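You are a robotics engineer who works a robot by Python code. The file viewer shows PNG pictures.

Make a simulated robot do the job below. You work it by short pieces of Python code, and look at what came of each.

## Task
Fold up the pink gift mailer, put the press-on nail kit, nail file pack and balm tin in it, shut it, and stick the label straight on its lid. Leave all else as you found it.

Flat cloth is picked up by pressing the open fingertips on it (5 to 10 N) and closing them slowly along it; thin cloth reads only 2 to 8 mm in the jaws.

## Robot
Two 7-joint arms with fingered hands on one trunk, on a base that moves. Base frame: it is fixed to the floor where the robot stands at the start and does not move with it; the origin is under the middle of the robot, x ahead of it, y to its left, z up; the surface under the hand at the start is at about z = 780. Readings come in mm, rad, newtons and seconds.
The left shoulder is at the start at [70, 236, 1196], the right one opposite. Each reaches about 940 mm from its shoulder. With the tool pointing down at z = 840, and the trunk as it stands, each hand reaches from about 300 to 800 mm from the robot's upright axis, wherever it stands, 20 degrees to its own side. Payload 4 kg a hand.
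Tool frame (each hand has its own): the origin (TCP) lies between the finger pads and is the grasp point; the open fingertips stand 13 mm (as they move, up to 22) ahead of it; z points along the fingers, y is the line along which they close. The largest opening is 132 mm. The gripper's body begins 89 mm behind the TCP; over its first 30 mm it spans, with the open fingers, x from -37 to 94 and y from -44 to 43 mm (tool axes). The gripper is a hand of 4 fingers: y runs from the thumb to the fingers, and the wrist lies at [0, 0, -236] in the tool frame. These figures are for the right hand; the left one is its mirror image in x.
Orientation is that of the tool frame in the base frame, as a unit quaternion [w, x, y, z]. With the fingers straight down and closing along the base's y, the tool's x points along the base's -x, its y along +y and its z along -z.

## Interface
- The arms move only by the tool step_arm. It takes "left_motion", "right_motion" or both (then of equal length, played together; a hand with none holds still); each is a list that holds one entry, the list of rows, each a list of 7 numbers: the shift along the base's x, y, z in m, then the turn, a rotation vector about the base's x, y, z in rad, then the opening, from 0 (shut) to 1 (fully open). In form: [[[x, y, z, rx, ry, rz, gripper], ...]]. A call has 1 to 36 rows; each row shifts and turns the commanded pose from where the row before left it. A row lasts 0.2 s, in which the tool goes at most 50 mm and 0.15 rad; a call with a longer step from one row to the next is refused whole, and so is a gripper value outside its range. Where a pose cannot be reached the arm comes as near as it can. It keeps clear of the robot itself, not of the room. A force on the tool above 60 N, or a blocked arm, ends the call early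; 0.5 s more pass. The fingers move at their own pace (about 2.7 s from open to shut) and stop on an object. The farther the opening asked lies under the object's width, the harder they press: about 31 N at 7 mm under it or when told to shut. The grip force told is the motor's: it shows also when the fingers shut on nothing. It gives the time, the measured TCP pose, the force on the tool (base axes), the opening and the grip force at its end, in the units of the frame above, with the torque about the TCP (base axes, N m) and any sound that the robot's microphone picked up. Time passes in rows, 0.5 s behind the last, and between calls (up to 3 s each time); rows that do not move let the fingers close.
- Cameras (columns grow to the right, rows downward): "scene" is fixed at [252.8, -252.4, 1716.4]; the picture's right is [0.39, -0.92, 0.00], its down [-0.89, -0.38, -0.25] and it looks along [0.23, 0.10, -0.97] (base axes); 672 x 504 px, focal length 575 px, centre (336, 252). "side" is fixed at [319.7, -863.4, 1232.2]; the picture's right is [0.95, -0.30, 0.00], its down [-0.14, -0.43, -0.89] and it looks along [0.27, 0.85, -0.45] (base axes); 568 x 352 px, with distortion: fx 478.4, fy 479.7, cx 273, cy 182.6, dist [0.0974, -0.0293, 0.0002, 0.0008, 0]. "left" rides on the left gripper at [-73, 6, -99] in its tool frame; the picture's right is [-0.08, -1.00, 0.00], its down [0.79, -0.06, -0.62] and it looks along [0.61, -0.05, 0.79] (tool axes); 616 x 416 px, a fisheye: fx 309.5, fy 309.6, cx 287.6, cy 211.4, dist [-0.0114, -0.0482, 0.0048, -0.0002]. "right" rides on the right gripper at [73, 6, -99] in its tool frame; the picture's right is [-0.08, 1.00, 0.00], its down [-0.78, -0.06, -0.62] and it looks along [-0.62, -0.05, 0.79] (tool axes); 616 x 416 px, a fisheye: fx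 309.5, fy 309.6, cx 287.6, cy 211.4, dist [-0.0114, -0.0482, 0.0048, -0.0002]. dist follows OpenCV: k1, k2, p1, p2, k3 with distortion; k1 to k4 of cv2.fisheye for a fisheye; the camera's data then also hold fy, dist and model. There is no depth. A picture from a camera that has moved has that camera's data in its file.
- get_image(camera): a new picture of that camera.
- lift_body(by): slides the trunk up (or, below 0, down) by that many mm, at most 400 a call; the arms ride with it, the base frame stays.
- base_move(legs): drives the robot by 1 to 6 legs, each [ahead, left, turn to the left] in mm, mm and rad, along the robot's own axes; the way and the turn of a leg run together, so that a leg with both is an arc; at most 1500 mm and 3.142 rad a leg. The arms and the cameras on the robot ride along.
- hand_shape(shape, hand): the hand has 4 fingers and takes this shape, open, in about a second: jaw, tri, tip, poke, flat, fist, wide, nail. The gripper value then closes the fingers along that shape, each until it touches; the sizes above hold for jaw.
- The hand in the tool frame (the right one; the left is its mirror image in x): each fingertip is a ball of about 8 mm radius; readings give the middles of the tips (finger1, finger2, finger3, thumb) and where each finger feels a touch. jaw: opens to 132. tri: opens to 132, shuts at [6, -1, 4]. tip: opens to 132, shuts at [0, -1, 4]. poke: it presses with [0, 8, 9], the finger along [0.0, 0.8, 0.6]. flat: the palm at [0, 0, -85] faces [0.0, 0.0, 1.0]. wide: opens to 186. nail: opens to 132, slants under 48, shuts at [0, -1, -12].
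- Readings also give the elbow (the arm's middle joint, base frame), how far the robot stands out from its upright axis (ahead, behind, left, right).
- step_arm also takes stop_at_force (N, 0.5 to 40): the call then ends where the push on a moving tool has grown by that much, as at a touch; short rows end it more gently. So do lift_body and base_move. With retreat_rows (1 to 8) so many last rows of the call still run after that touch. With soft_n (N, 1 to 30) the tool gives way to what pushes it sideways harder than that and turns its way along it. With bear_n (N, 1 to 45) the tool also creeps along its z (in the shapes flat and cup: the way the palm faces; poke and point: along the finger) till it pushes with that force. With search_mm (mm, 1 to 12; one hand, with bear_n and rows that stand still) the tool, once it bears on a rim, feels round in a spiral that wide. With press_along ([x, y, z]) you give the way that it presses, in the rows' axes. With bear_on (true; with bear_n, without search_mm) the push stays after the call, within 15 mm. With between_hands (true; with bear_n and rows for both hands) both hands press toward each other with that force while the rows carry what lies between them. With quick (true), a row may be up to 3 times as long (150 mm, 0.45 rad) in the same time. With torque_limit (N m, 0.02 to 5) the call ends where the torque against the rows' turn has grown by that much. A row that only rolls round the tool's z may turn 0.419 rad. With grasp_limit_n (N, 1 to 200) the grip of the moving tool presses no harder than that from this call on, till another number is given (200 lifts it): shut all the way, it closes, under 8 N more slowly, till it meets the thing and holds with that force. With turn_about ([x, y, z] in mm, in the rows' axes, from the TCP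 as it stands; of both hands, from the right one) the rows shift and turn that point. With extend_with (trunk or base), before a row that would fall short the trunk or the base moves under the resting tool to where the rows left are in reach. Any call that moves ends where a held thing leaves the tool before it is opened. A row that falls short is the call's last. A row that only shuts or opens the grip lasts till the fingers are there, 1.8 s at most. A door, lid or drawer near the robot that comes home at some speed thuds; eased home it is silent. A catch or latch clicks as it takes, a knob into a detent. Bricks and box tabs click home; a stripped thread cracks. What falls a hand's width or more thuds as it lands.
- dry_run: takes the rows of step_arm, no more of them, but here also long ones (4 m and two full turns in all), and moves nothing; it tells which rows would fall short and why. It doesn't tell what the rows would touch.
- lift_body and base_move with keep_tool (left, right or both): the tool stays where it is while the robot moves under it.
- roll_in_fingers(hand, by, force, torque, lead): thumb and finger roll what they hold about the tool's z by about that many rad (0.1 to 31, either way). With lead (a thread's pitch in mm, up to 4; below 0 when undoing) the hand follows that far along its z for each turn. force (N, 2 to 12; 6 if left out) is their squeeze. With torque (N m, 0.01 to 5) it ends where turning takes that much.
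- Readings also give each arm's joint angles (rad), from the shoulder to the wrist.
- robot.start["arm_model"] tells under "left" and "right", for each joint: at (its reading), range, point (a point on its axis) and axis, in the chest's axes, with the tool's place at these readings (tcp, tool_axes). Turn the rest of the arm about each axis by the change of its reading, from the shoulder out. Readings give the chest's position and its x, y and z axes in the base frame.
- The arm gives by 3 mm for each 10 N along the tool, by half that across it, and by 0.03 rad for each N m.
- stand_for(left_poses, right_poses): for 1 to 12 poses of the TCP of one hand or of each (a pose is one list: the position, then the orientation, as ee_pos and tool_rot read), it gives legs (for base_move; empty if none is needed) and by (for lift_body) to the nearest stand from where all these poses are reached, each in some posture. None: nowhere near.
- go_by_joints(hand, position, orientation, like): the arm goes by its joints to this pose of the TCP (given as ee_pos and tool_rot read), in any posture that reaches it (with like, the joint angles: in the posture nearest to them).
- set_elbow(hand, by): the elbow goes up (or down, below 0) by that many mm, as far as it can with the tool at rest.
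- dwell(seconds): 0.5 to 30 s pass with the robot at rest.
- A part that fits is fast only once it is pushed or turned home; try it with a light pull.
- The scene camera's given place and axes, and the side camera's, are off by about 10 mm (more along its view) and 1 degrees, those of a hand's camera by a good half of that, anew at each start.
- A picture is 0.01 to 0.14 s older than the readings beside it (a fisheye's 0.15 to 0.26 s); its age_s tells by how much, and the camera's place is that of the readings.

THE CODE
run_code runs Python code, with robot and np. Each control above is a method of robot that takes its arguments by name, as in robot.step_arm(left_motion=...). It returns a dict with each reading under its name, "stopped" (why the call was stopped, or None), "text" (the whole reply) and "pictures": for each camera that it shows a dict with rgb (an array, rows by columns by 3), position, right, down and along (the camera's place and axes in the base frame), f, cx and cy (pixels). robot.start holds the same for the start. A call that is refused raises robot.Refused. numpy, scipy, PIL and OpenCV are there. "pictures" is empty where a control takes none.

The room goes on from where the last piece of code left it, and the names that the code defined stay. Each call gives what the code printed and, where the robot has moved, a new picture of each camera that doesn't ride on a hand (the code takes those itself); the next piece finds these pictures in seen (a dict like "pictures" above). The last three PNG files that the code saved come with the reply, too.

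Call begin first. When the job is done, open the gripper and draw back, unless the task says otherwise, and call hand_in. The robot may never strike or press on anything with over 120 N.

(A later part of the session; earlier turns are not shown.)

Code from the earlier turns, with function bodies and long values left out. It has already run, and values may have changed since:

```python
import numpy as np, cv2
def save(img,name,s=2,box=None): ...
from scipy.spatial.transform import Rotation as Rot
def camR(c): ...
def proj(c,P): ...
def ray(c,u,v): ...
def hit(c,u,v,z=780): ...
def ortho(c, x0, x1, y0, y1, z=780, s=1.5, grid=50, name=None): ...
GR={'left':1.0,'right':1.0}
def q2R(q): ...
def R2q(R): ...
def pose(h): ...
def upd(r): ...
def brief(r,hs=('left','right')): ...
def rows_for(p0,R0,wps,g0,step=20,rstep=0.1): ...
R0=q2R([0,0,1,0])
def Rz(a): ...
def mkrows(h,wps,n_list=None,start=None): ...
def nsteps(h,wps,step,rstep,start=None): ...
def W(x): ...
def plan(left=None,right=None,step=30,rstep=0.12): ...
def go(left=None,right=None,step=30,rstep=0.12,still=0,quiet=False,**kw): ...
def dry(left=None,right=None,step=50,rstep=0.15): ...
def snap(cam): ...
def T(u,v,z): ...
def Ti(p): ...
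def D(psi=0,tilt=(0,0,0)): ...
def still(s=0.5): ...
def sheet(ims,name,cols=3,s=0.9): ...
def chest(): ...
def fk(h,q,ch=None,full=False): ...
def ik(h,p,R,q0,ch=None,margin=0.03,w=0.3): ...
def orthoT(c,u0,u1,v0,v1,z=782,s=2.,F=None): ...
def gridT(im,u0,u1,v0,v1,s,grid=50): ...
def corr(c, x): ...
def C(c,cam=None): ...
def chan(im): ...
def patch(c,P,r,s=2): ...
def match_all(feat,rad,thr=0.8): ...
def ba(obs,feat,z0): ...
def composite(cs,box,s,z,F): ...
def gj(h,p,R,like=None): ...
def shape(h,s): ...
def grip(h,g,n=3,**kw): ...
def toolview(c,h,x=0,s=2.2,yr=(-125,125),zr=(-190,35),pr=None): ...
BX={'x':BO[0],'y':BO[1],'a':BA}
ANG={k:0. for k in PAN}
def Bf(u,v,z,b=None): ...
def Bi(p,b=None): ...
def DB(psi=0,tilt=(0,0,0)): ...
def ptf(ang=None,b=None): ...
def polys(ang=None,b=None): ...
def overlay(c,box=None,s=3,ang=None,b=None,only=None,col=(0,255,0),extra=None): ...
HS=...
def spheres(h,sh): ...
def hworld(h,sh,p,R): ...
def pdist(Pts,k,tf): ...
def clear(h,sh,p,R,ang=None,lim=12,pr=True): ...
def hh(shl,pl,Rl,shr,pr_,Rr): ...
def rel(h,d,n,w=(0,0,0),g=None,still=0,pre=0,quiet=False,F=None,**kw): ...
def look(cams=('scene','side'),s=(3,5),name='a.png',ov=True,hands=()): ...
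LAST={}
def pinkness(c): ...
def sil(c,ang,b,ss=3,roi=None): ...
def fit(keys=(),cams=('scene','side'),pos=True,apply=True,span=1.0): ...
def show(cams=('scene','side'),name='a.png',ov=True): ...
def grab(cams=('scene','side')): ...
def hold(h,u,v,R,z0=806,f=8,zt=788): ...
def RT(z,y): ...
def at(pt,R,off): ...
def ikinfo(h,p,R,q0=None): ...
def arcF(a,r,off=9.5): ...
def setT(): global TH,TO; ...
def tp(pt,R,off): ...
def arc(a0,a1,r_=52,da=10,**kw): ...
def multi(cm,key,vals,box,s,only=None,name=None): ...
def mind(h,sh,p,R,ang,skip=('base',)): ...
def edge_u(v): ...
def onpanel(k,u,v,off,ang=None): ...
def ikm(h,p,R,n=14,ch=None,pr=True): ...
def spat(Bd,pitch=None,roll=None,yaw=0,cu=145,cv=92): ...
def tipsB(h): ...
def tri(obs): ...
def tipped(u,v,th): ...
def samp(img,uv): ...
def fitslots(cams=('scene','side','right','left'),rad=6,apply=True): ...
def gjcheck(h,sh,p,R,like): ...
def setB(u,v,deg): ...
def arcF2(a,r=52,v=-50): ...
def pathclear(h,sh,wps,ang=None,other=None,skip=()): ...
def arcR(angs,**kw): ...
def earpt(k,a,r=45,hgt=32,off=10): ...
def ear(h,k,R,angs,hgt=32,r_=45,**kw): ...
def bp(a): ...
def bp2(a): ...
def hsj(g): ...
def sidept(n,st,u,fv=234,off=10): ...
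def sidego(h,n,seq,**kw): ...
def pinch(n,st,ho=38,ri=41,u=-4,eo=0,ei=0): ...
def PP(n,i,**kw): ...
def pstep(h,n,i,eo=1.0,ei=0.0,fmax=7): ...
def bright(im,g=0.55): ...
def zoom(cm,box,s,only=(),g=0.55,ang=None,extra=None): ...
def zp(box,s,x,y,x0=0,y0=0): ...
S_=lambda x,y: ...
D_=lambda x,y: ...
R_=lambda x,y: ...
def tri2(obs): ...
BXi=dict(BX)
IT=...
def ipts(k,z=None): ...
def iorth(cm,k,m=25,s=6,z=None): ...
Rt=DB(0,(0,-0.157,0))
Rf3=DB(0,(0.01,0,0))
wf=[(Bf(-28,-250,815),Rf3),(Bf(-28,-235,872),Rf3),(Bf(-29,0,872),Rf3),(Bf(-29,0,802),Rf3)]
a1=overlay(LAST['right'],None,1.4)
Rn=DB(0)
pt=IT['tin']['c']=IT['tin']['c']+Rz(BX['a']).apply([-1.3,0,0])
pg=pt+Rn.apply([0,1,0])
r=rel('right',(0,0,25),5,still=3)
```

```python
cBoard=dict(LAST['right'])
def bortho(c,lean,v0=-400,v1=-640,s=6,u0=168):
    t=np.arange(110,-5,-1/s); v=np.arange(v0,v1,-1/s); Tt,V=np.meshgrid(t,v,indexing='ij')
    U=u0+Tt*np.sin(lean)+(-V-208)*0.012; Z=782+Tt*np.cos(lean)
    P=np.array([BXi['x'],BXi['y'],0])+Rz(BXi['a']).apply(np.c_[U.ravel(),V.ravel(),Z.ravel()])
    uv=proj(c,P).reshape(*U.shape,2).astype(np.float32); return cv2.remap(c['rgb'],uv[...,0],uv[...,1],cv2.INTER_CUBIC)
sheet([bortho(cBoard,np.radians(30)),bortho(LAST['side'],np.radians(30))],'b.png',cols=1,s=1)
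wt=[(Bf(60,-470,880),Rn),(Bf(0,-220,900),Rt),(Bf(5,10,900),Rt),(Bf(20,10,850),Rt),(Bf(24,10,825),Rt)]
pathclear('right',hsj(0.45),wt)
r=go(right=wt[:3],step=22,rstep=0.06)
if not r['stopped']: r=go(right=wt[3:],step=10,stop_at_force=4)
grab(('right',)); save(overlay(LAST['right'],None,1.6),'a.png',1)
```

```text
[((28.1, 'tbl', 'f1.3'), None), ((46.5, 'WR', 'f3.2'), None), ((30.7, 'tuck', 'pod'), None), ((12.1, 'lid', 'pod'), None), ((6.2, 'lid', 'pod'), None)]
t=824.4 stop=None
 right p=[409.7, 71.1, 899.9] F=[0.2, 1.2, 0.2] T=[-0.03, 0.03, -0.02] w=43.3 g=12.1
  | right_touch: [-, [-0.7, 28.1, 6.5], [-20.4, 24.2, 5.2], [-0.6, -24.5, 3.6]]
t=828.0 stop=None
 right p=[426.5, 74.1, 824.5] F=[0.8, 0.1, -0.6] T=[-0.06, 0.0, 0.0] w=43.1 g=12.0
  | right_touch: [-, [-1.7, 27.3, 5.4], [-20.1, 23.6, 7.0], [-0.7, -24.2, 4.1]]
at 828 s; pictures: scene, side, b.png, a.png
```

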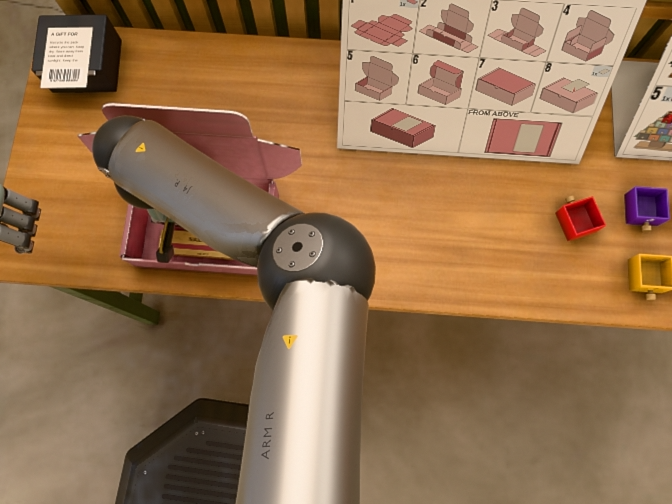

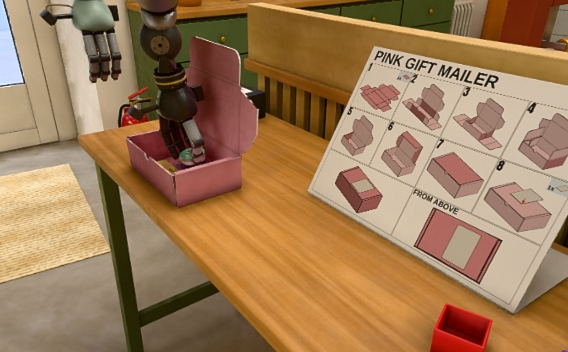

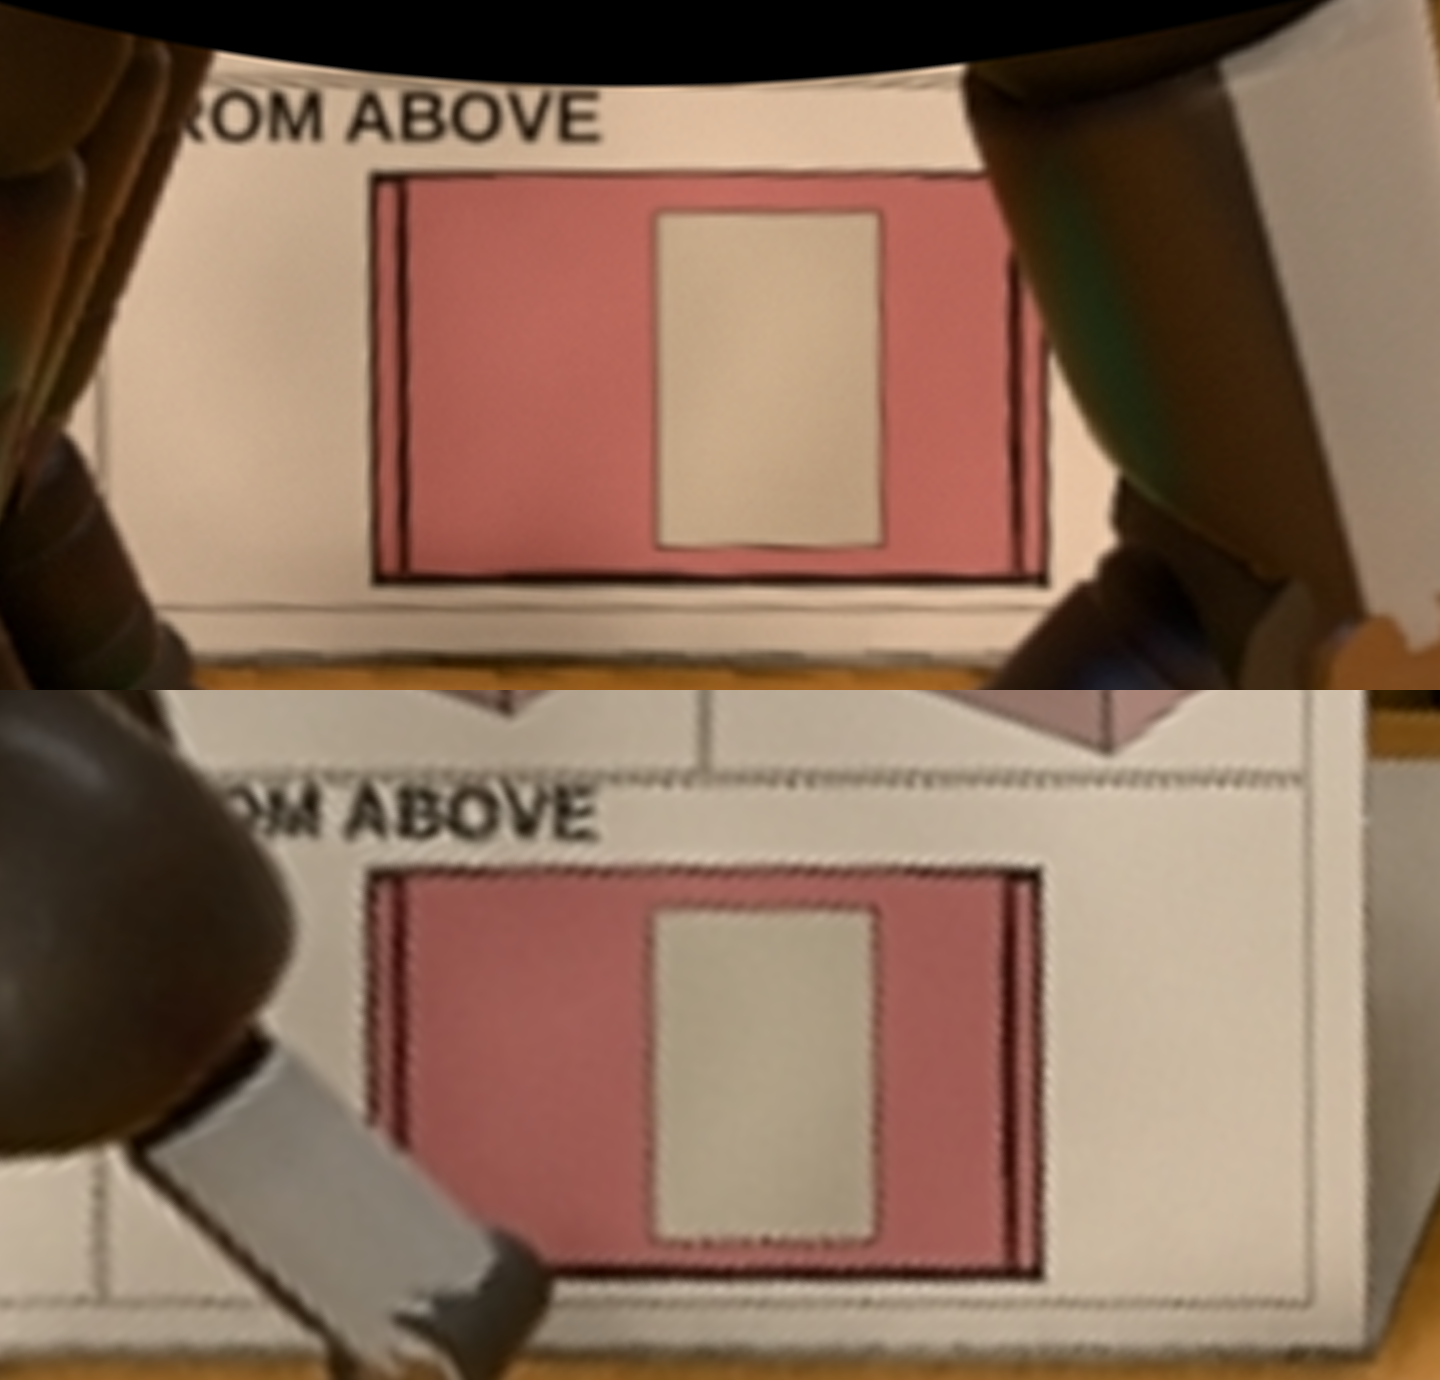

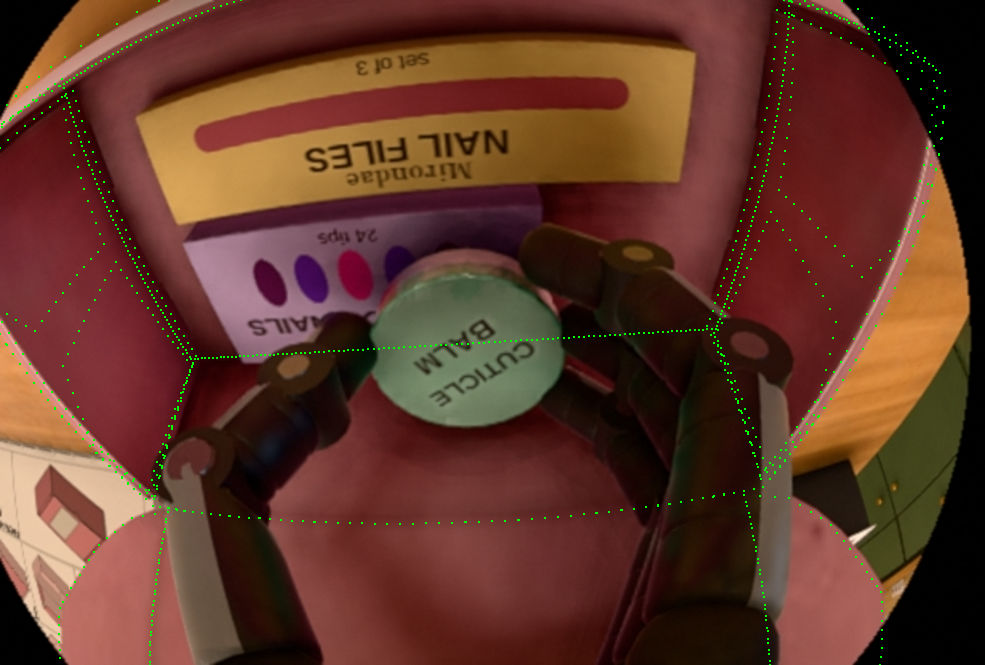

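```python
r=rel('right',(0,4,-6),3,quiet=True)
r=rel('right',(0,0,-12),12,stop_at_force=2.0)
r=grip('right',0.5,4); brief(r,('right',))
r=go(right=[(Bf(20,14,845),Rt),(Bf(8,0,880),Rt)],step=12)
grab(('right','side')); sheet([overlay(LAST['right'],None,1.6),zoom('side',(110,100,270,220),5,g=0.8)],'a.png',cols=2,s=1)
```

```text
t=831.3 stop=stopped in row 8 (right hand): the force on the tool changed by as much as was asked; the commanded pose now lies on the row's line, as far along as the tool got
 right p=[425.8, 78.3, 813.7] F=[0.1, 0.1, 0.4] T=[0.01, 0.02, -0.01] w=43.1 g=12.0
  | right_touch: [-, [-0.9, 27.1, 5.5], [-19.7, 22.7, 4.9], [-1.0, -23.8, 4.3]]
  | stopped in row 8 (right hand): the force on the tool changed by as much as was asked; the commanded pose now lies on the row's line, as far along as the tool got
   B: [ 23.8  14.2 813.7]
t=833.2 stop=None
 right p=[425.3, 77.5, 813.0] F=[-0.1, 0.7, 0.6] T=[0.03, 0.0, -0.02] w=65.7 g=0.0
  | left_mean force: [-0.01, 0.26, 0.03]
  | right_mean force: [0.1, 0.19, 0.11]
t=835.1 stop=None
 right p=[416.7, 60.6, 880.5] F=[-0.5, 0.2, -0.2] T=[0.01, 0.01, -0.04] w=65.7 g=0.1
at 835 s; pictures: scene, side, a.png
```

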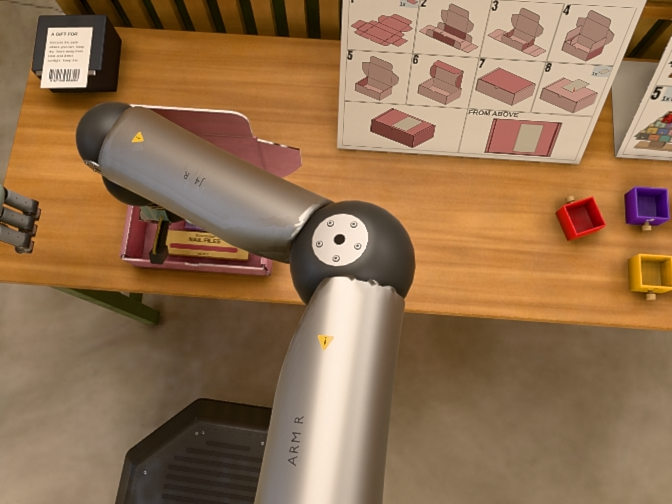

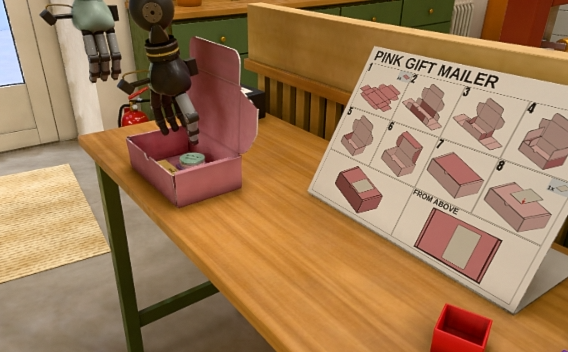

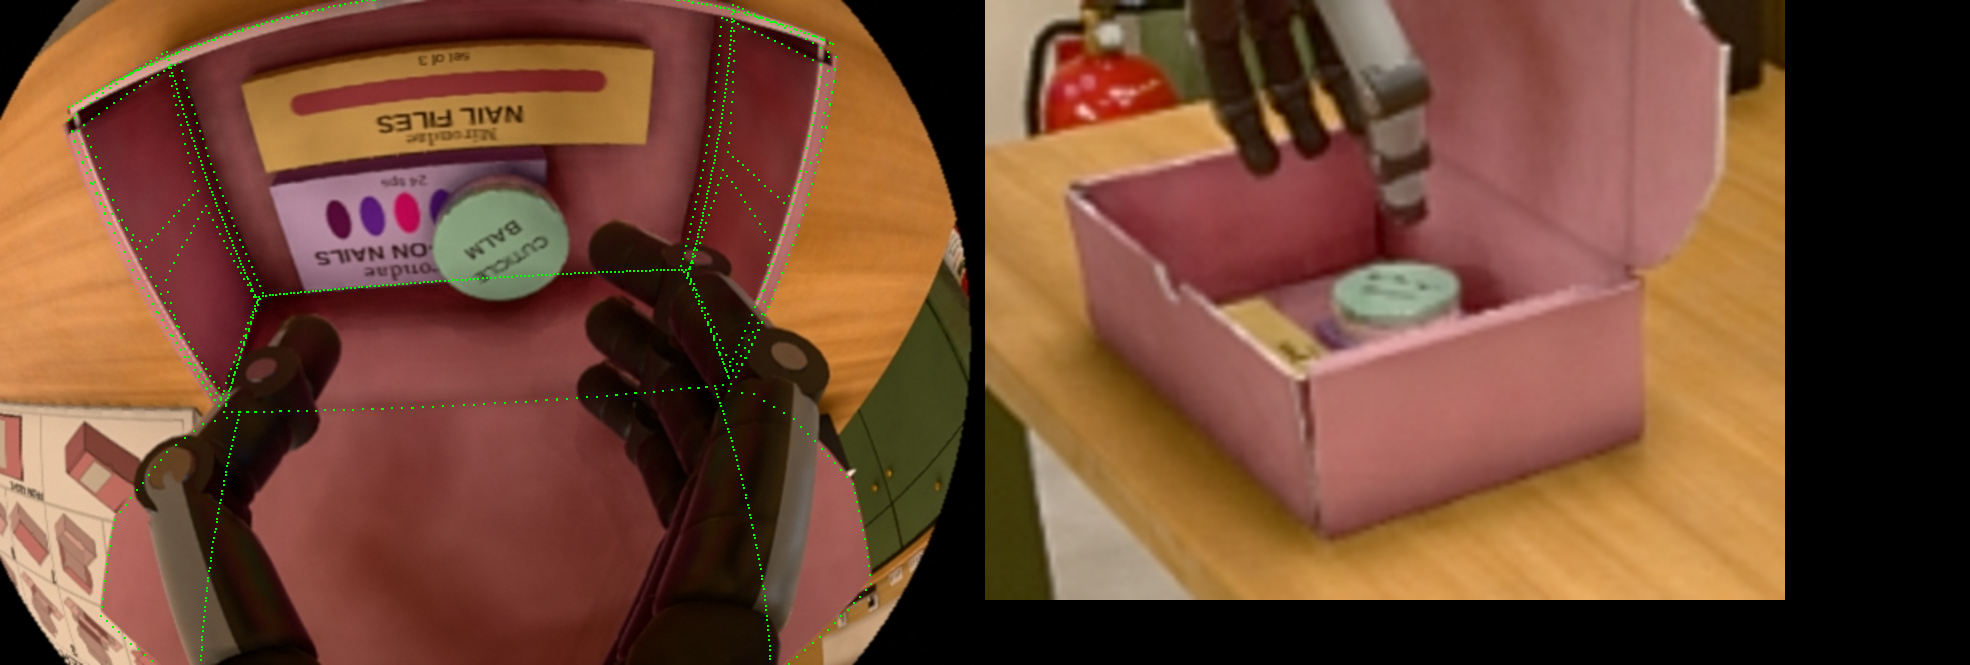

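```python
cR=LAST['right']
tc=np.mean([Bi(hit(cR,x/1.6-.5,y/1.6-.5,809)) for x,y in [(433,250),(569,240),(500,187),(503,300)]],0); print([Bi(hit(cR,x/1.6-.5,y/1.6-.5,809)).round(1) for x,y in [(433,250),(569,240),(500,187),(503,300)]],tc)
Rs=Rz(BX['a'])*Rot.from_rotvec([0,-0.2,0])*Rot.from_rotvec([0.45,0,0])*R0
print((Rz(BX['a']).inv()*Rs).as_matrix().round(2).T)
THj=np.array([0,-24,3.3])
ws=[(at(Bf(tc[0]-8,-25,870),Rs,THj),Rs),(at(Bf(tc[0]-1,-25,806),Rs,THj),Rs),(at(Bf(tc[0],33,806),Rs,THj),Rs)]
pathclear('right',hsj(0.22),ws); dry(right=ws)
S,n=hworld('right',hsj(0.22),*ws[1]); 
for k in ('th.3','th.2','f1.3','f2.3','f3.3'):
    m=np.array([x==k for x in n]); print(k,(S[m,2]-S[m,3]).min().round(1))
```

```text
[array([ 28.3, -12.3, 809. ]), array([ 27.2,  41.1, 809. ]), array([  2. ,  14.8, 809. ]), array([ 57.2,  14.4, 809. ])] [ 28.69105965  14.5084393  809.        ]
[[-0.98  0.   -0.2 ]
 [-0.09  0.9   0.43]
 [ 0.18  0.43 -0.88]]
[((18.9, 'tuck', 'pod'), None), ((7.1, 'lid', 'pod'), None), ((6.1, 'lid', 'pod'), None)]
every row is in reach
right fingertips at the last pose, as now bent (base frame): [[378.0, 145.0, 828.0], [399.0, 153.0, 832.0], [421.0, 159.0, 837.0], [429.0, 82.0, 798.0]]
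th.3 798.2
th.2 806.9
f1.3 811.8
f2.3 816.4
f3.3 820.9
at 835 s; pictures: scene, side
```

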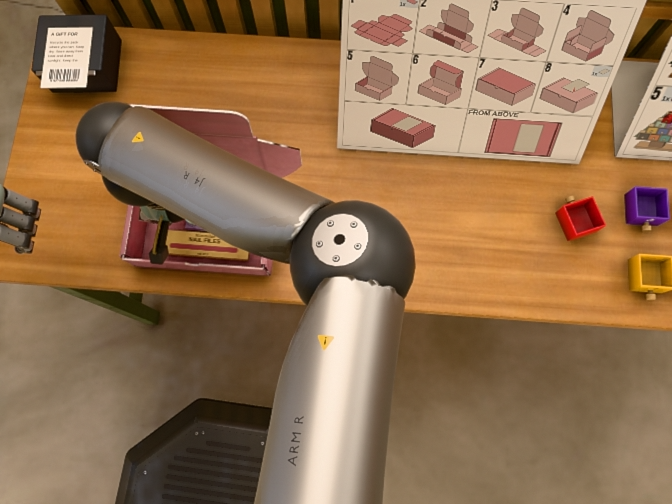

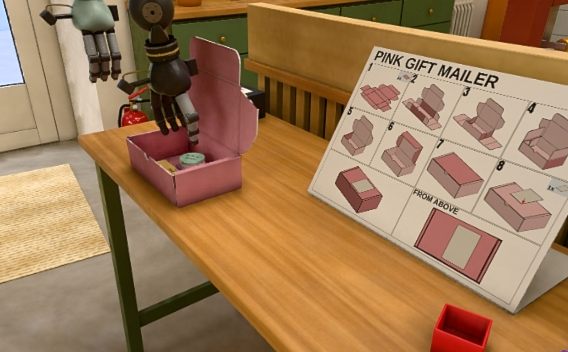

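```python
THj=np.array([0,-29.5,3.6])
ws=[(at(Bf(tc[0]-8,-26,870),Rs,THj),Rs,0.3),(at(Bf(tc[0]-1,-26,815),Rs,THj),Rs,0.3)]
r=go(right=ws,step=12,rstep=0.08,still=2); print(tipsB('right'))
tb_=tipsB('right')[3]
r=rel('right',(tc[0]-0.5-tb_[0],0,807.8-tb_[2]),5,stop_at_force=2); print(tipsB('right'))
r=rel('right',(0,35,0),14,stop_at_force=4); print(tipsB('right'))
grab(('right',)); a1=zoom('right',None,1.4,g=0.7)
if not r['stopped']: r=rel('right',(0,33-tipsB('right')[3][1],0),12,stop_at_force=4); print(tipsB('right'))
grab(('right','side')); sheet([a1,zoom('right',None,1.4,g=0.7)],'a.png',cols=2,s=1)
```

```text
t=837.8 stop=None
 right p=[428.4, 62.8, 830.5] F=[-0.7, 0.0, -0.2] T=[0.02, 0.0, 0.04] w=40.2 g=0.1
  | left_mean force: [-0.14, -0.04, 0.05]
  | right_mean force: [-0.16, 0.16, -0.31]
[[ -2.5  25.9 833.7]
 [ 19.6  26.7 837.9]
 [ 42.8  25.3 842.8]
 [ 25.2 -26.4 815.2]]
t=839.1 stop=None
 right p=[433.3, 63.4, 824.1] F=[-0.1, 0.5, -0.6] T=[-0.03, -0.02, 0.01] w=40.2 g=0.1
  | right_touch: [-, -, -, [6.5, -31.8, 13.8]]
   B: [ 26.3  -2.3 824.1]
[[  2.3  24.9 827.3]
 [ 24.4  25.7 831.5]
 [ 47.6  24.3 836.4]
 [ 30.1 -27.4 808.8]]
t=842.3 stop=None
 right p=[422.5, 97.2, 824.8] F=[0.5, -1.2, 3.1] T=[-0.05, -0.01, 0.01] w=40.1 g=0.0
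  | right_touch: [-, -, -, [5.9, -33.2, 13.8]]
   B: [ 26.7  33.1 824.8]
[[  2.6  60.4 827.8]
 [ 24.7  61.3 832.1]
 [ 47.9  59.9 837. ]
 [ 29.5   8.7 809.4]]
t=845.0 stop=None
 right p=[413.8, 120.1, 825.3] F=[0.9, -0.9, 1.5] T=[-0.11, -0.02, 0.0] w=39.6 g=0.1
  | right_touch: [-, -, -, [5.5, -33.1, 15.2]]
   B: [ 25.6  57.6 825.3]
[[  1.7  84.9 828.4]
 [ 23.7  85.7 832.7]
 [ 46.9  84.3 837.5]
 [ 28.4  32.4 809.8]]
at 845 s; pictures: scene, side, a.png
```

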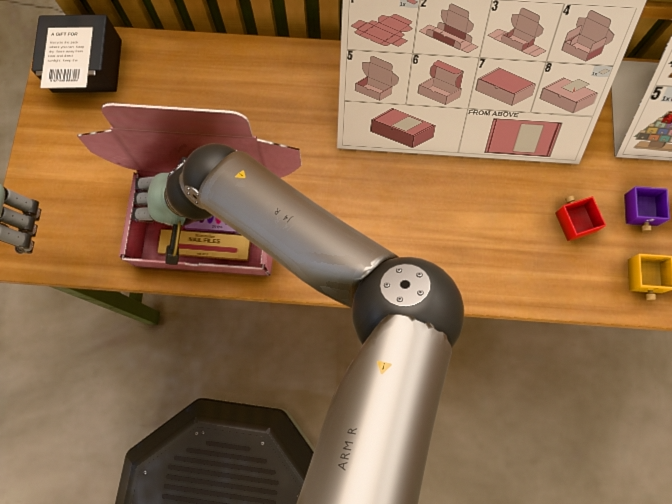

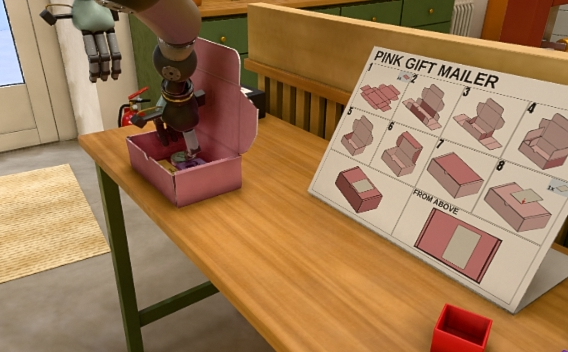

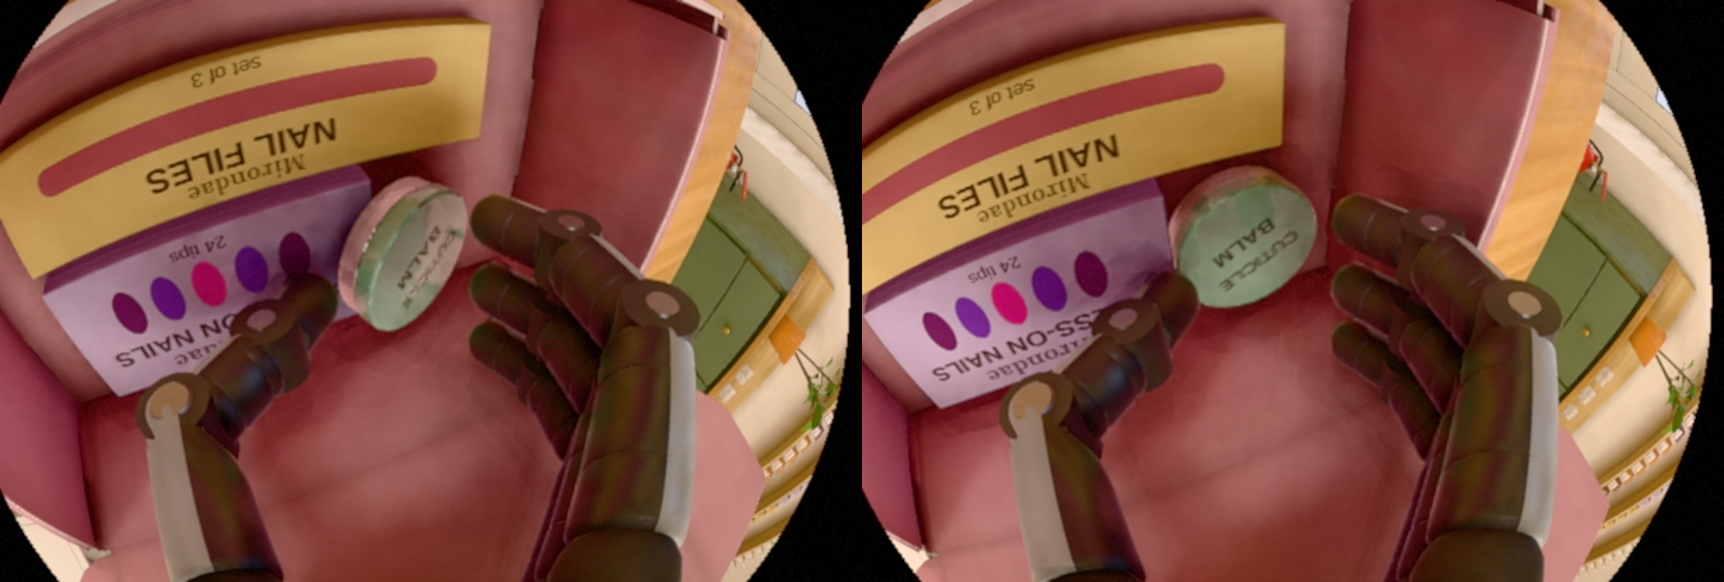

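```python
r=rel('right',(-3,-8,25),4,quiet=True)
r=go(right=[(Bf(5,10,890),Rs),(Bf(-15,0,930),DB(0),1.0)],step=15)
grab(('right',)); a1=overlay(LAST['right'],None,1.5,only=())
cR=LAST['right']
r=go(right=[(Bf(-60,-260,960),DB(0))])
grab(('scene','side')); fit(('F','B','lid'),cams=('scene','side','right'),span=0.5)
sheet([a1,overlay(LAST['scene'],(60,80,320,300),3.3),orthoT(cR,-90,90,-130,130,795,3.5,BX) if False else overlay(LAST['side'],(100,20,280,220),3.6)],'a.png',cols=2,s=1)
```

```text
t=849.5 stop=None
 right p=[392.0, 52.0, 929.2] F=[-0.7, 0.5, 0.1] T=[0.02, -0.04, -0.01] w=132.3 g=0.1
t=852.2 stop=None
 right p=[432.8, -209.1, 960.0] F=[0.4, 0.0, 0.6] T=[0.02, -0.02, -0.03] w=132.3 g=0.0
fit d [ 0.   0.5  0.   8.  -0.2  0.6] {'F': np.float64(92.6), 'B': np.float64(85.5), 'lid': np.float64(0.6)} pose in B0 [-25.8  28. ] 2.73
at 852 s; pictures: scene, side, a.png
```

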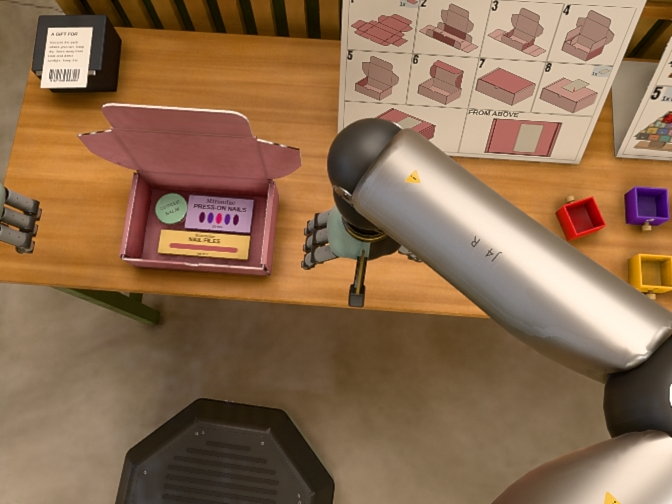

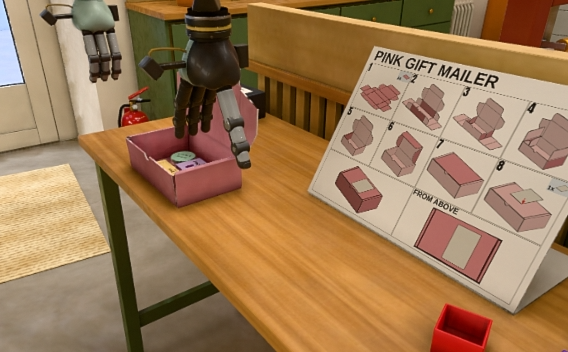

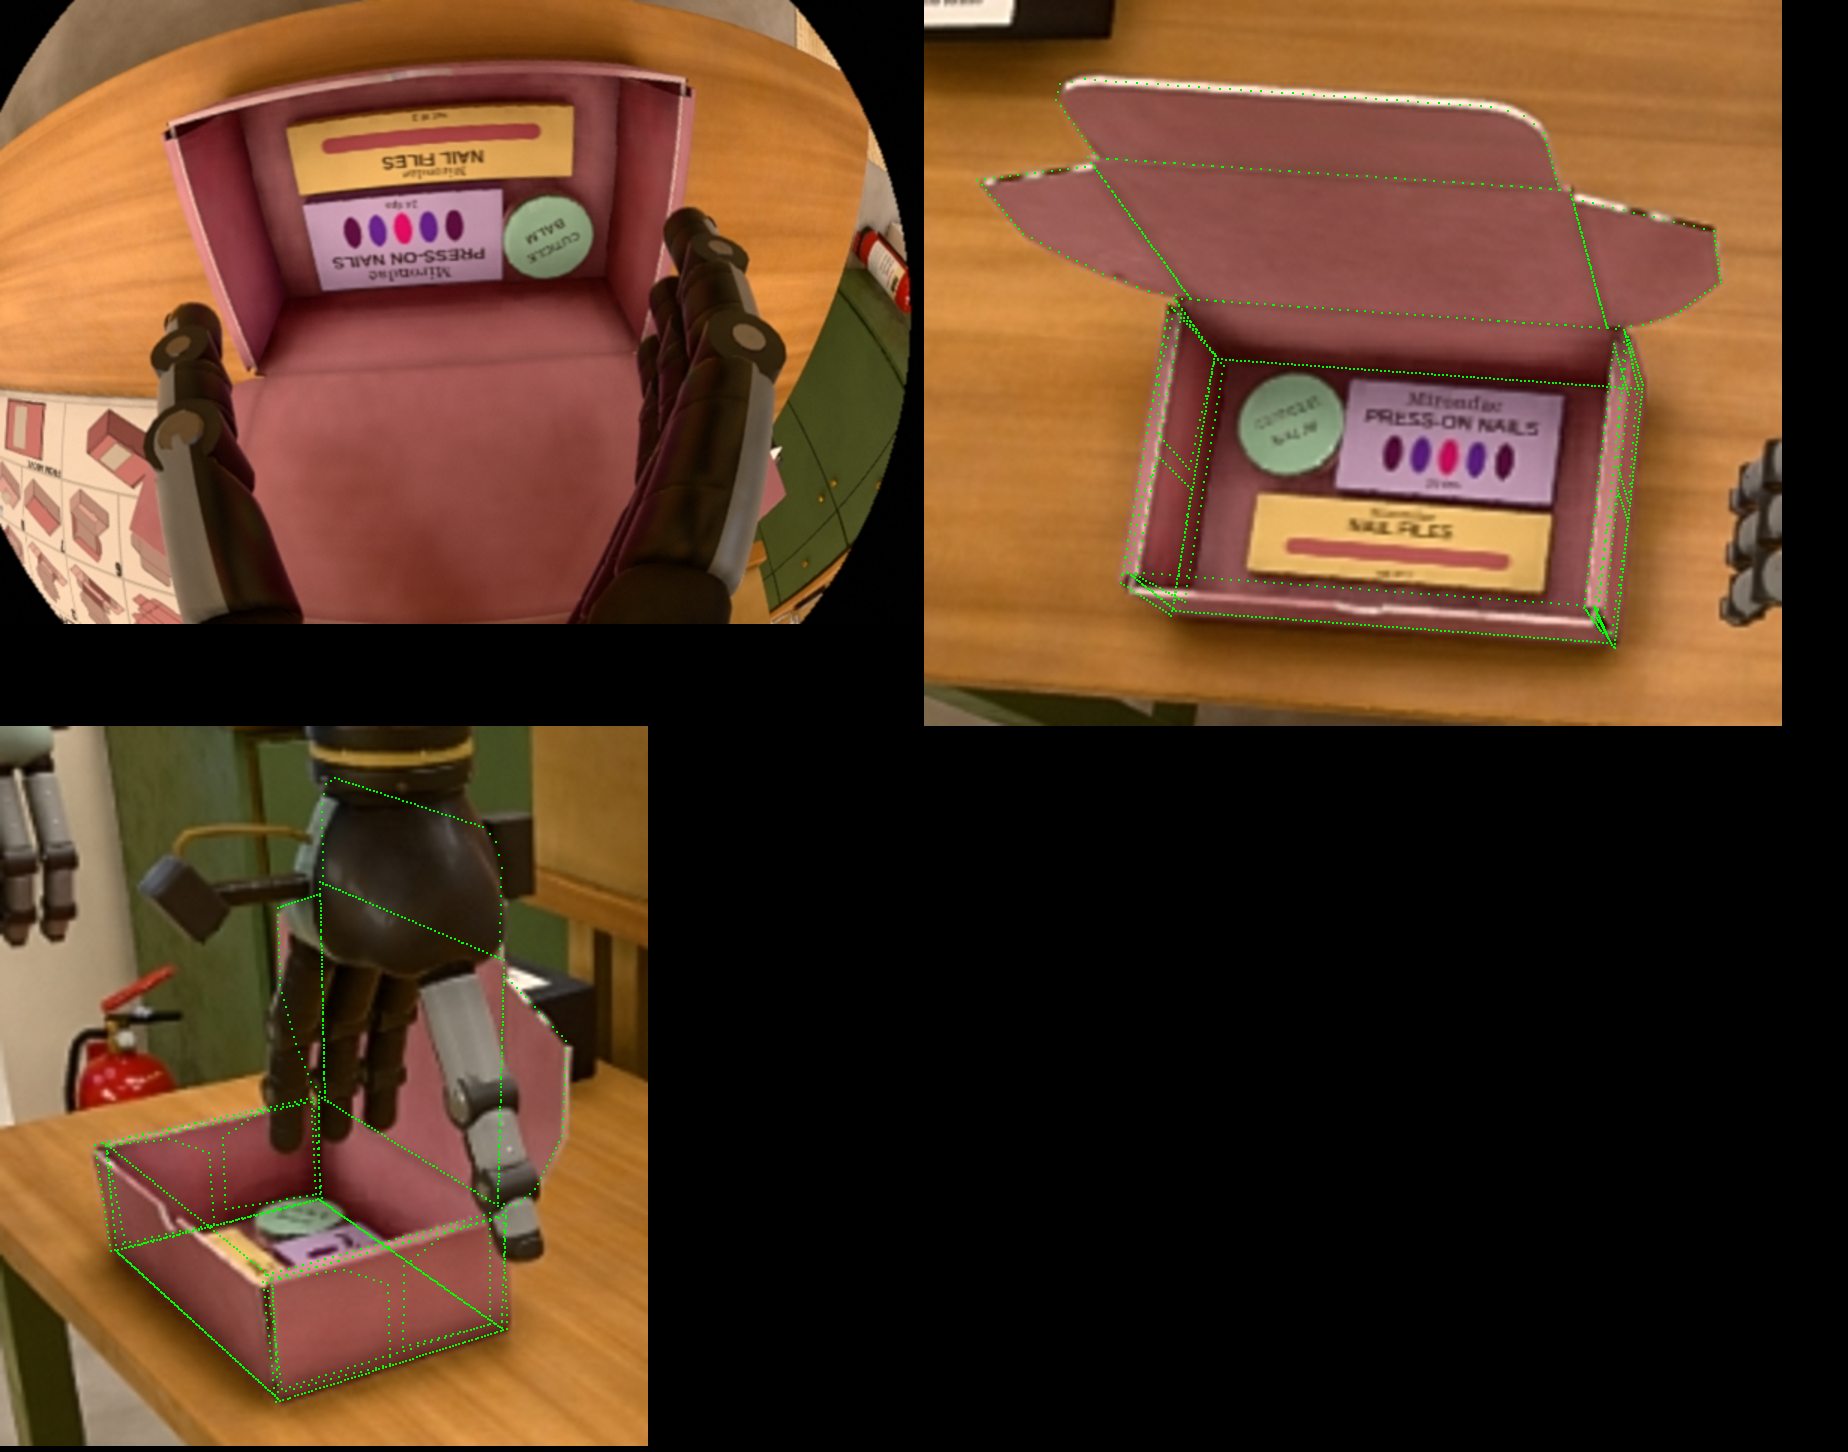

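```python
ANG.update(F=85.5,B=85.6,lid=0.4)
def fpose(k,ang,s,v,zdir,ysign,lag=0,back=0,A0=None):
    """pinch pose on panel k at blank point (s,v); zdir: tool z in blank coords; ysign +1: fingers on the inner face"""
    A=dict(A0 or ANG,**{k:ang}); P=onpanel(k,s,v,0,A)
    Rm=ptf(dict(A,**{k:ang+lag}))[k][0]; z=Rm@np.array([*zdir,0.]); z/=np.linalg.norm(z); y=Rm@np.array([0,0,float(ysign)]); x=np.cross(y,z)
    R=Rot.from_matrix(np.stack([x,y,z],1)); return P-R.apply([0,-1,4+back]),R,A
def tk(a,lag=0,back=0): return fpose('tuck',a,273+31,-79,(0,1),-1,lag,back)
HL=(Bf(-22,110,818),Rz(BX['a'])*Rot.from_rotvec([-0.15,0,0])*Rot.from_rotvec([0,-0.12,0])*Rz(np.pi)*R0)
HR=(Bf(-22,-110,818),Rz(BX['a'])*Rot.from_rotvec([0.15,0,0])*Rot.from_rotvec([0,-0.12,0])*R0)
print('holder',clear('left','jaw.15',*HL,dict(ANG,tuck=105),lim=25,pr=False))
q=None
for a,lag,b in ((0,0,70),(0,0,0),(30,8,0),(60,8,0),(95,8,0),(68,0,0),(68,0,70)):
    p,R,A=tk(a,lag,b); c=clear('right','jaw0' if b==0 else 'jaw.15',p,R,A,lim=20,pr=False); print(a,Bi(p).round(),c,hh('jaw.15',*HL,'jaw.15',p,R)); q=ikinfo('right',p,R,q)
print([j['range'] for j in robot.start['arm_model']['right']['joints']] if 'joints' in robot.start['arm_model']['right'] else robot.start['arm_model']['right'])
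```

```text
holder {'base': (23.3, 'f1.3'), 'F': (14.4, 'f1.2'), 'FL': (6.7, 'th.3'), 'BL': (13.1, 'f3.3'), 'OL': (6.4, 'th.3'), 'SL': (22.1, 'f3.2'), 'IL': (5.7, 'f3.3'), 'tbl': (24.2, 'th.3')}
0 [  86. -153. 1016.] {} (252.1, 'palm', 'th.3')
[ 1.2   0.45 -1.61  0.49 -0.78  1.59  2.05] 0.0 elbow [ 374. -353. 1193.] wrist [ 635. -373. 1088.]
0 [  86.  -83. 1016.] {'lid': (-0.8, 'f3.3'), 'tuck': (-7.9, 'th.3'), 'WR': (14.6, 'f3.3')} (191.1, 'palm', 'th.3')
[ 1.16  0.4  -1.41  0.58 -0.95  1.37  1.93] 0.0 elbow [ 376. -338. 1183.] wrist [ 642. -320. 1090.]
30 [  70.  -83. 1014.] {'lid': (-0.7, 'f3.3'), 'tuck': (-8.8, 'f1.3'), 'WR': (16.8, 'f3.3')} (181.2, 'palm', 'th.3')
[ 1.08  0.53 -1.34  0.83 -0.77  1.25  1.45] 0.0 elbow [ 352. -381. 1170.] wrist [ 614. -331. 1080.]
60 [  58.  -83. 1004.] {'lid': (-0.7, 'f3.3'), 'tuck': (-8.8, 'f1.3'), 'WR': (16.3, 'f3.3')} (174.3, 'palm', 'th.3')
[ 1.05  0.59 -1.37  0.94 -0.59  1.23  1.06] 0.0 elbow [ 338. -399. 1164.] wrist [ 594. -334. 1064.]
95 [ 52. -83. 986.] {'lid': (-0.7, 'f3.3'), 'tuck': (-8.8, 'f1.3'), 'WR': (9.3, 'palm')} (170.0, 'palm', 'f1.3')
[ 1.04  0.6  -1.46  0.96 -0.37  1.24  0.6 ] 0.0 elbow [ 333. -402. 1159.] wrist [ 579. -333. 1040.]
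68 [  55.  -83. 1000.] {'lid': (-0.8, 'f3.3'), 'tuck': (-7.9, 'th.3'), 'WR': (14.6, 'f3.3')} (172.6, 'palm', 'th.3')
[ 1.04  0.59 -1.38  0.95 -0.56  1.23  1.08] 0.0 elbow [ 336. -400. 1162.] wrist [ 590. -334. 1060.]
68 [  55. -153. 1000.] {} (237.2, 'f3.1', 'th.3')
[ 1.1   0.64 -1.5   0.83 -0.54  1.41  1.06] 0.0 elbow [ 336. -413. 1178.] wrist [ 593. -390. 1063.]
{'at': [-0.5599, 2.33106, 0.33824, 1.93487, -0.9978, 0.45309, 0.84614], 'range': [[-1.15192, 2.96706], [-0.40143, 2.56563], [-2.56563, 2.56563], [0.03491, 2.51327], [-1.46608, 1.46608], [-2.00713, 2.00713], [-3.00197, 3.00197]], 'point': [[65.8, -160.7, 0.7], [65.8, -234.0, 0.8], [103.7, -309.4, 61.9], [221.3, -478.3, 195.1], [449.0, -364.9, 73.5], [475.2, -387.8, 3.2], [475.5, -387.9, -51.8]], 'axis': [[0.0, -1.0, 0.0013], [-0.8491, 0.0007, 0.5282], [0.3639, -0.7239, 0.586], [0.0793, 0.651, 0.7549], [0.6706, -0.5952, 0.4428], [0.6627, 0.7488, 0.0028], [0.006, -0.0016, -1.0]], 'slides': [False, False, False, False, False, False, False], 'tcp': [476.6, -388.2, -233.2], 'tool_axes': [[-1.0, -0.0001, -0.006], [-0.0001, 1.0, -0.0016], [0.006, -0.0016, -1.0]]}
at 852 s; pictures: none, as the robot has not moved
```

```python
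wq=[(Bf(20,-240,1010),DB(-np.pi/4)),tk(0,0,70)[:2],tk(0)[:2],tk(45,8)[:2],tk(95,8)[:2]]
dry(right=wq)
def wg(n,a,lag=0,back=0,al=55,s=207,d=33):
    sg=1 if n=='L' else -1; al=np.radians(al)
    return fpose('W'+n,a,s,sg*(102.5+d),(-np.cos(al),-sg*np.sin(al)),1,lag,back)
A_=dict(ANG); ANG.update(tuck=68)
for al,s,d in ((45,207,33),(55,207,33),(55,203,31),(62,208,31)):
    print('al',al,s,d); q=None
    for a,lag,b in ((0,0,60),(0,0,0),(60,12,0),(108,12,0),(80,0,0),(80,0,60)):
        p,R,A=wg('R',a,lag,b,al,s,d); c=clear('right','jaw0' if (b==0 and lag) else 'jaw.15',p,R,A,lim=14,pr=False); c.pop('WR',None)
        print(' ',a,Bi(p).round(),c,hh('jaw.15',*HL,'jaw.15',p,R),end=' '); q=ikinfo('right',p,R,q)
ANG.update(A_)
```

```text
every row is in reach
right fingertips at the last pose, as now bent (base frame): [[449.0, -9.0, 1054.0], [470.0, 0.0, 1058.0], [492.0, 6.0, 1061.0], [493.0, 5.0, 910.0]]
al 45 207 33
  0 [  80. -181.  965.] {} (248.5, 'f3.1', 'f3.3') [ 1.58  0.57 -2.06  1.   -0.71  0.97 -0.84] 0.0 elbow [ 376. -397. 1300.] wrist [ 631. -331. 1200.]
  0 [  77. -138.  922.] {} (194.0, 'f3.1', 'f3.3') [ 1.49  0.52 -2.02  1.   -0.65  0.89 -0.8 ] 0.0 elbow [ 383. -379. 1272.] wrist [ 627. -296. 1158.]
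  60 [  47. -119.  925.] {'lid': (10.4, 'f3.3')} (152.7, 'f3.1', 'f1.2') [ 0.81  0.74 -1.06  1.89 -0.83 -0.8   0.11] 0.0 elbow [ 279. -446. 1133.] wrist [ 459. -230. 1147.]
  108 [ 45. -90. 925.] {'lid': (5.5, 'f3.2'), 'tuck': (-2.9, 'f3.1')} (61.0, 'wrist', 'wrist') [ 0.57  0.14 -0.71  1.64 -1.03 -1.81  0.52] 0.0 elbow [ 277. -258. 1032.] wrist [ 477.  -78. 1115.]
  80 [  43. -108.  925.] {'lid': (10.2, 'f3.3')} (137.7, 'f3.1', 'f1.2') [ 0.52  0.52 -0.69  1.89 -0.95 -1.1  -0.  ] 0.0 elbow [ 246. -387. 1054.] wrist [ 450. -206. 1129.]
  80 [   4. -115.  970.] {} (157.2, 'palm', 'f1.1') [ 0.63  0.55 -0.69  2.05 -1.43 -1.09  0.51] 0.0 elbow [ 270. -397. 1079.] wrist [ 434. -201. 1198.]
al 55 207 33
  0 [  80. -188.  956.] {} (254.7, 'f3.1', 'f3.3') [ 1.48  0.6  -2.03  0.91 -0.56  1.13 -0.82] 0.0 elbow [ 370. -404. 1270.] wrist [ 625. -366. 1156.]
  0 [  77. -139.  922.] {} (197.7, 'f3.1', 'f3.3') [ 1.4   0.54 -1.97  0.92 -0.52  1.03 -0.78] 0.0 elbow [ 375. -386. 1246.] wrist [ 621. -325. 1122.]
  60 [  46. -119.  924.] {'lid': (13.8, 'f3.3')} (150.9, 'f3.1', 'f1.2') [ 0.53  0.77 -0.92  1.95 -0.4  -0.82 -0.32] 0.0 elbow [ 221. -454. 1090.] wrist [ 411. -246. 1090.]
  108 [ 45. -90. 924.] {'lid': (9.2, 'f3.2'), 'tuck': (11.1, 'f3.1')} (61.4, 'wrist', 'wrist') [ 0.83  0.36 -1.35  1.73 -0.09 -1.74  0.15] 0.0 elbow [ 321. -327. 1089.] wrist [ 425.  -66. 1075.]
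  80 [  43. -108.  924.] {'lid': (13.1, 'f3.3')} (135.2, 'f3.1', 'f1.2') [ 0.79  0.78 -1.29  1.98 -0.27 -1.   -0.08] 0.0 elbow [ 267. -454. 1129.] wrist [ 408. -212. 1095.]
  80 [  -3. -116.  962.] {} (154.7, 'palm', 'f1.1') [ 0.74  0.86 -1.18  2.18 -0.45 -1.09  0.05] 0.0 elbow [ 246. -476. 1136.] wrist [ 374. -224. 1135.]
al 55 203 31
  0 [  79. -186.  952.] {} (251.3, 'f3.1', 'f3.3') [ 1.47  0.59 -2.03  0.91 -0.55  1.12 -0.81] 0.0 elbow [ 370. -403. 1267.] wrist [ 625. -364. 1152.]
  0 [  77. -137.  918.] {} (194.5, 'f3.1', 'f3.3') [ 1.38  0.53 -1.95  0.91 -0.55  1.02 -0.82] 0.0 elbow [ 376. -383. 1242.] wrist [ 623. -322. 1120.]
  60 [  48. -118.  920.] {'lid': (11.9, 'f3.3')} (148.9, 'f3.1', 'f1.2') [ 0.48  0.73 -0.86  1.94 -0.4  -0.83 -0.38] 0.0 elbow [ 214. -447. 1078.] wrist [ 411. -245. 1084.]
  108 [ 46. -90. 920.] {'lid': (7.3, 'f3.2'), 'tuck': (13.1, 'palm')} (61.1, 'wrist', 'wrist') [ 0.81  0.36 -1.32  1.71 -0.18 -1.73  0.22] 0.0 elbow [ 319. -325. 1086.] wrist [ 430.  -66. 1075.]
  80 [  44. -107.  920.] {'lid': (11.1, 'f3.3')} (133.4, 'f3.1', 'f1.2') [ 0.85  0.78 -1.36  1.96 -0.26 -0.98 -0.05] 0.0 elbow [ 275. -454. 1138.] wrist [ 410. -211. 1093.]
  80 [  -2. -116.  958.] {} (153.4, 'palm', 'f1.1') [ 0.84  0.87 -1.31  2.17 -0.42 -1.08  0.1 ] 0.0 elbow [ 259. -478. 1154.] wrist [ 376. -223. 1134.]
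al 62 208 31
  0 [  79. -190.  951.] {} (257.0, 'f3.1', 'f3.3') [ 1.4   0.6  -2.01  0.83 -0.4   1.24 -0.74] 0.0 elbow [ 365. -404. 1245.] wrist [ 618. -384. 1121.]
  0 [  77. -137.  922.] {} (198.9, 'f3.1', 'f3.3') [ 1.33  0.55 -1.95  0.87 -0.38  1.13 -0.72] 0.0 elbow [ 370. -387. 1227.] wrist [ 614. -340. 1094.]
  60 [  48. -118.  925.] {} (149.0, 'f3.1', 'f1.2') [ 0.33  0.71 -0.8   1.96 -0.13 -0.75 -0.64] 0.0 elbow [ 180. -442. 1056.] wrist [ 381. -244. 1051.]
  108 [ 46. -90. 925.] {'lid': (9.9, 'f3.2')} (67.4, 'wrist', 'wrist') [ 0.99  0.36 -1.65  1.71  0.12 -1.75  0.18] 0.0 elbow [ 348. -325. 1124.] wrist [ 414.  -60. 1055.]
  80 [  44. -108.  925.] {'lid': (13.4, 'f3.3')} (133.2, 'f3.1', 'f1.1') [ 1.14  0.78 -1.87  1.97  0.2  -0.97 -0.09] 0.0 elbow [ 309. -455. 1192.] wrist [ 389. -215. 1068.]
  80 [  -6. -117.  957.] {} (153.1, 'palm', 'f1.1') [ 1.15  0.88 -1.91  2.18  0.32 -1.07 -0.21] 0.0 elbow [ 287. -481. 1202.] wrist [ 341. -229. 1088.]
at 852 s; pictures: scene, side
```

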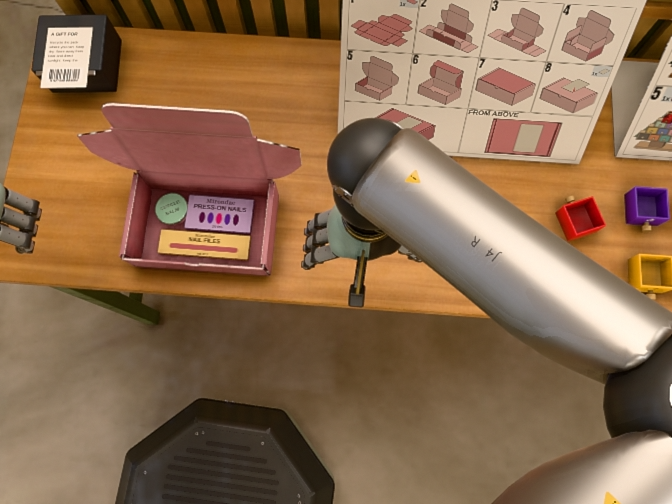

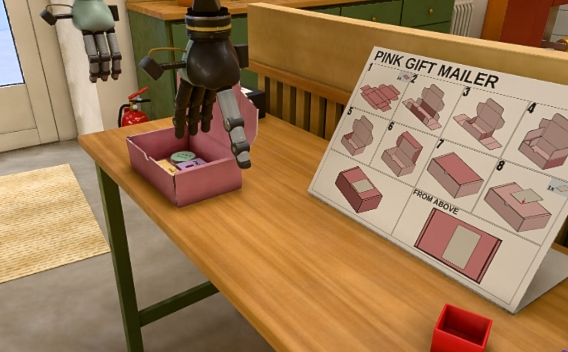

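```python
up=HL[0]-HL[1].apply([0,0,85])
wl=[(up+[0,0,20],HL[1],0.25),(up,HL[1],0.25)]
pathclear('left',hsj(0.25),wl+[HL]); pathclear('right',hsj(0.3),wq[:2])
r=go(left=wl,right=[(*wq[0],0.3),(*wq[1],0.3)],step=25)
r=go(left=[(*HL,0.25)],step=10,stop_at_force=4); print(tipsB('left'))
grab(('scene','side','left','right')); show(('scene','side','left','right'))
```

```text
[((59.3, 'SL', 'f1.3'), None), ((39.6, 'SL', 'f1.3'), None), ((7.5, 'SL', 'f3.3'), None)]
[((71.6, 'WR', 'f1.2'), None), ((31.2, 'WR', 'f3.3'), None)]
t=857.6 stop=None
 left p=[338.1, 165.3, 902.6] F=[0.1, -0.3, -0.1] T=[-0.05, -0.03, -0.02] w=32.0 g=0.0
 right p=[536.7, -59.3, 1014.0] F=[0.3, -0.5, -0.3] T=[-0.01, -0.02, -0.03] w=39.5 g=0.0
t=862.1 stop=None
 left p=[353.1, 154.8, 817.6] F=[-0.5, 0.3, -0.2] T=[-0.02, 0.0, 0.02] w=32.0 g=0.1
[[-43.   84.5 813.7]
 [-20.8  84.9 816.1]
 [  2.3  84.3 817.5]
 [-20.7 134.1 809.7]]
at 862 s; pictures: scene, side, a.png
```

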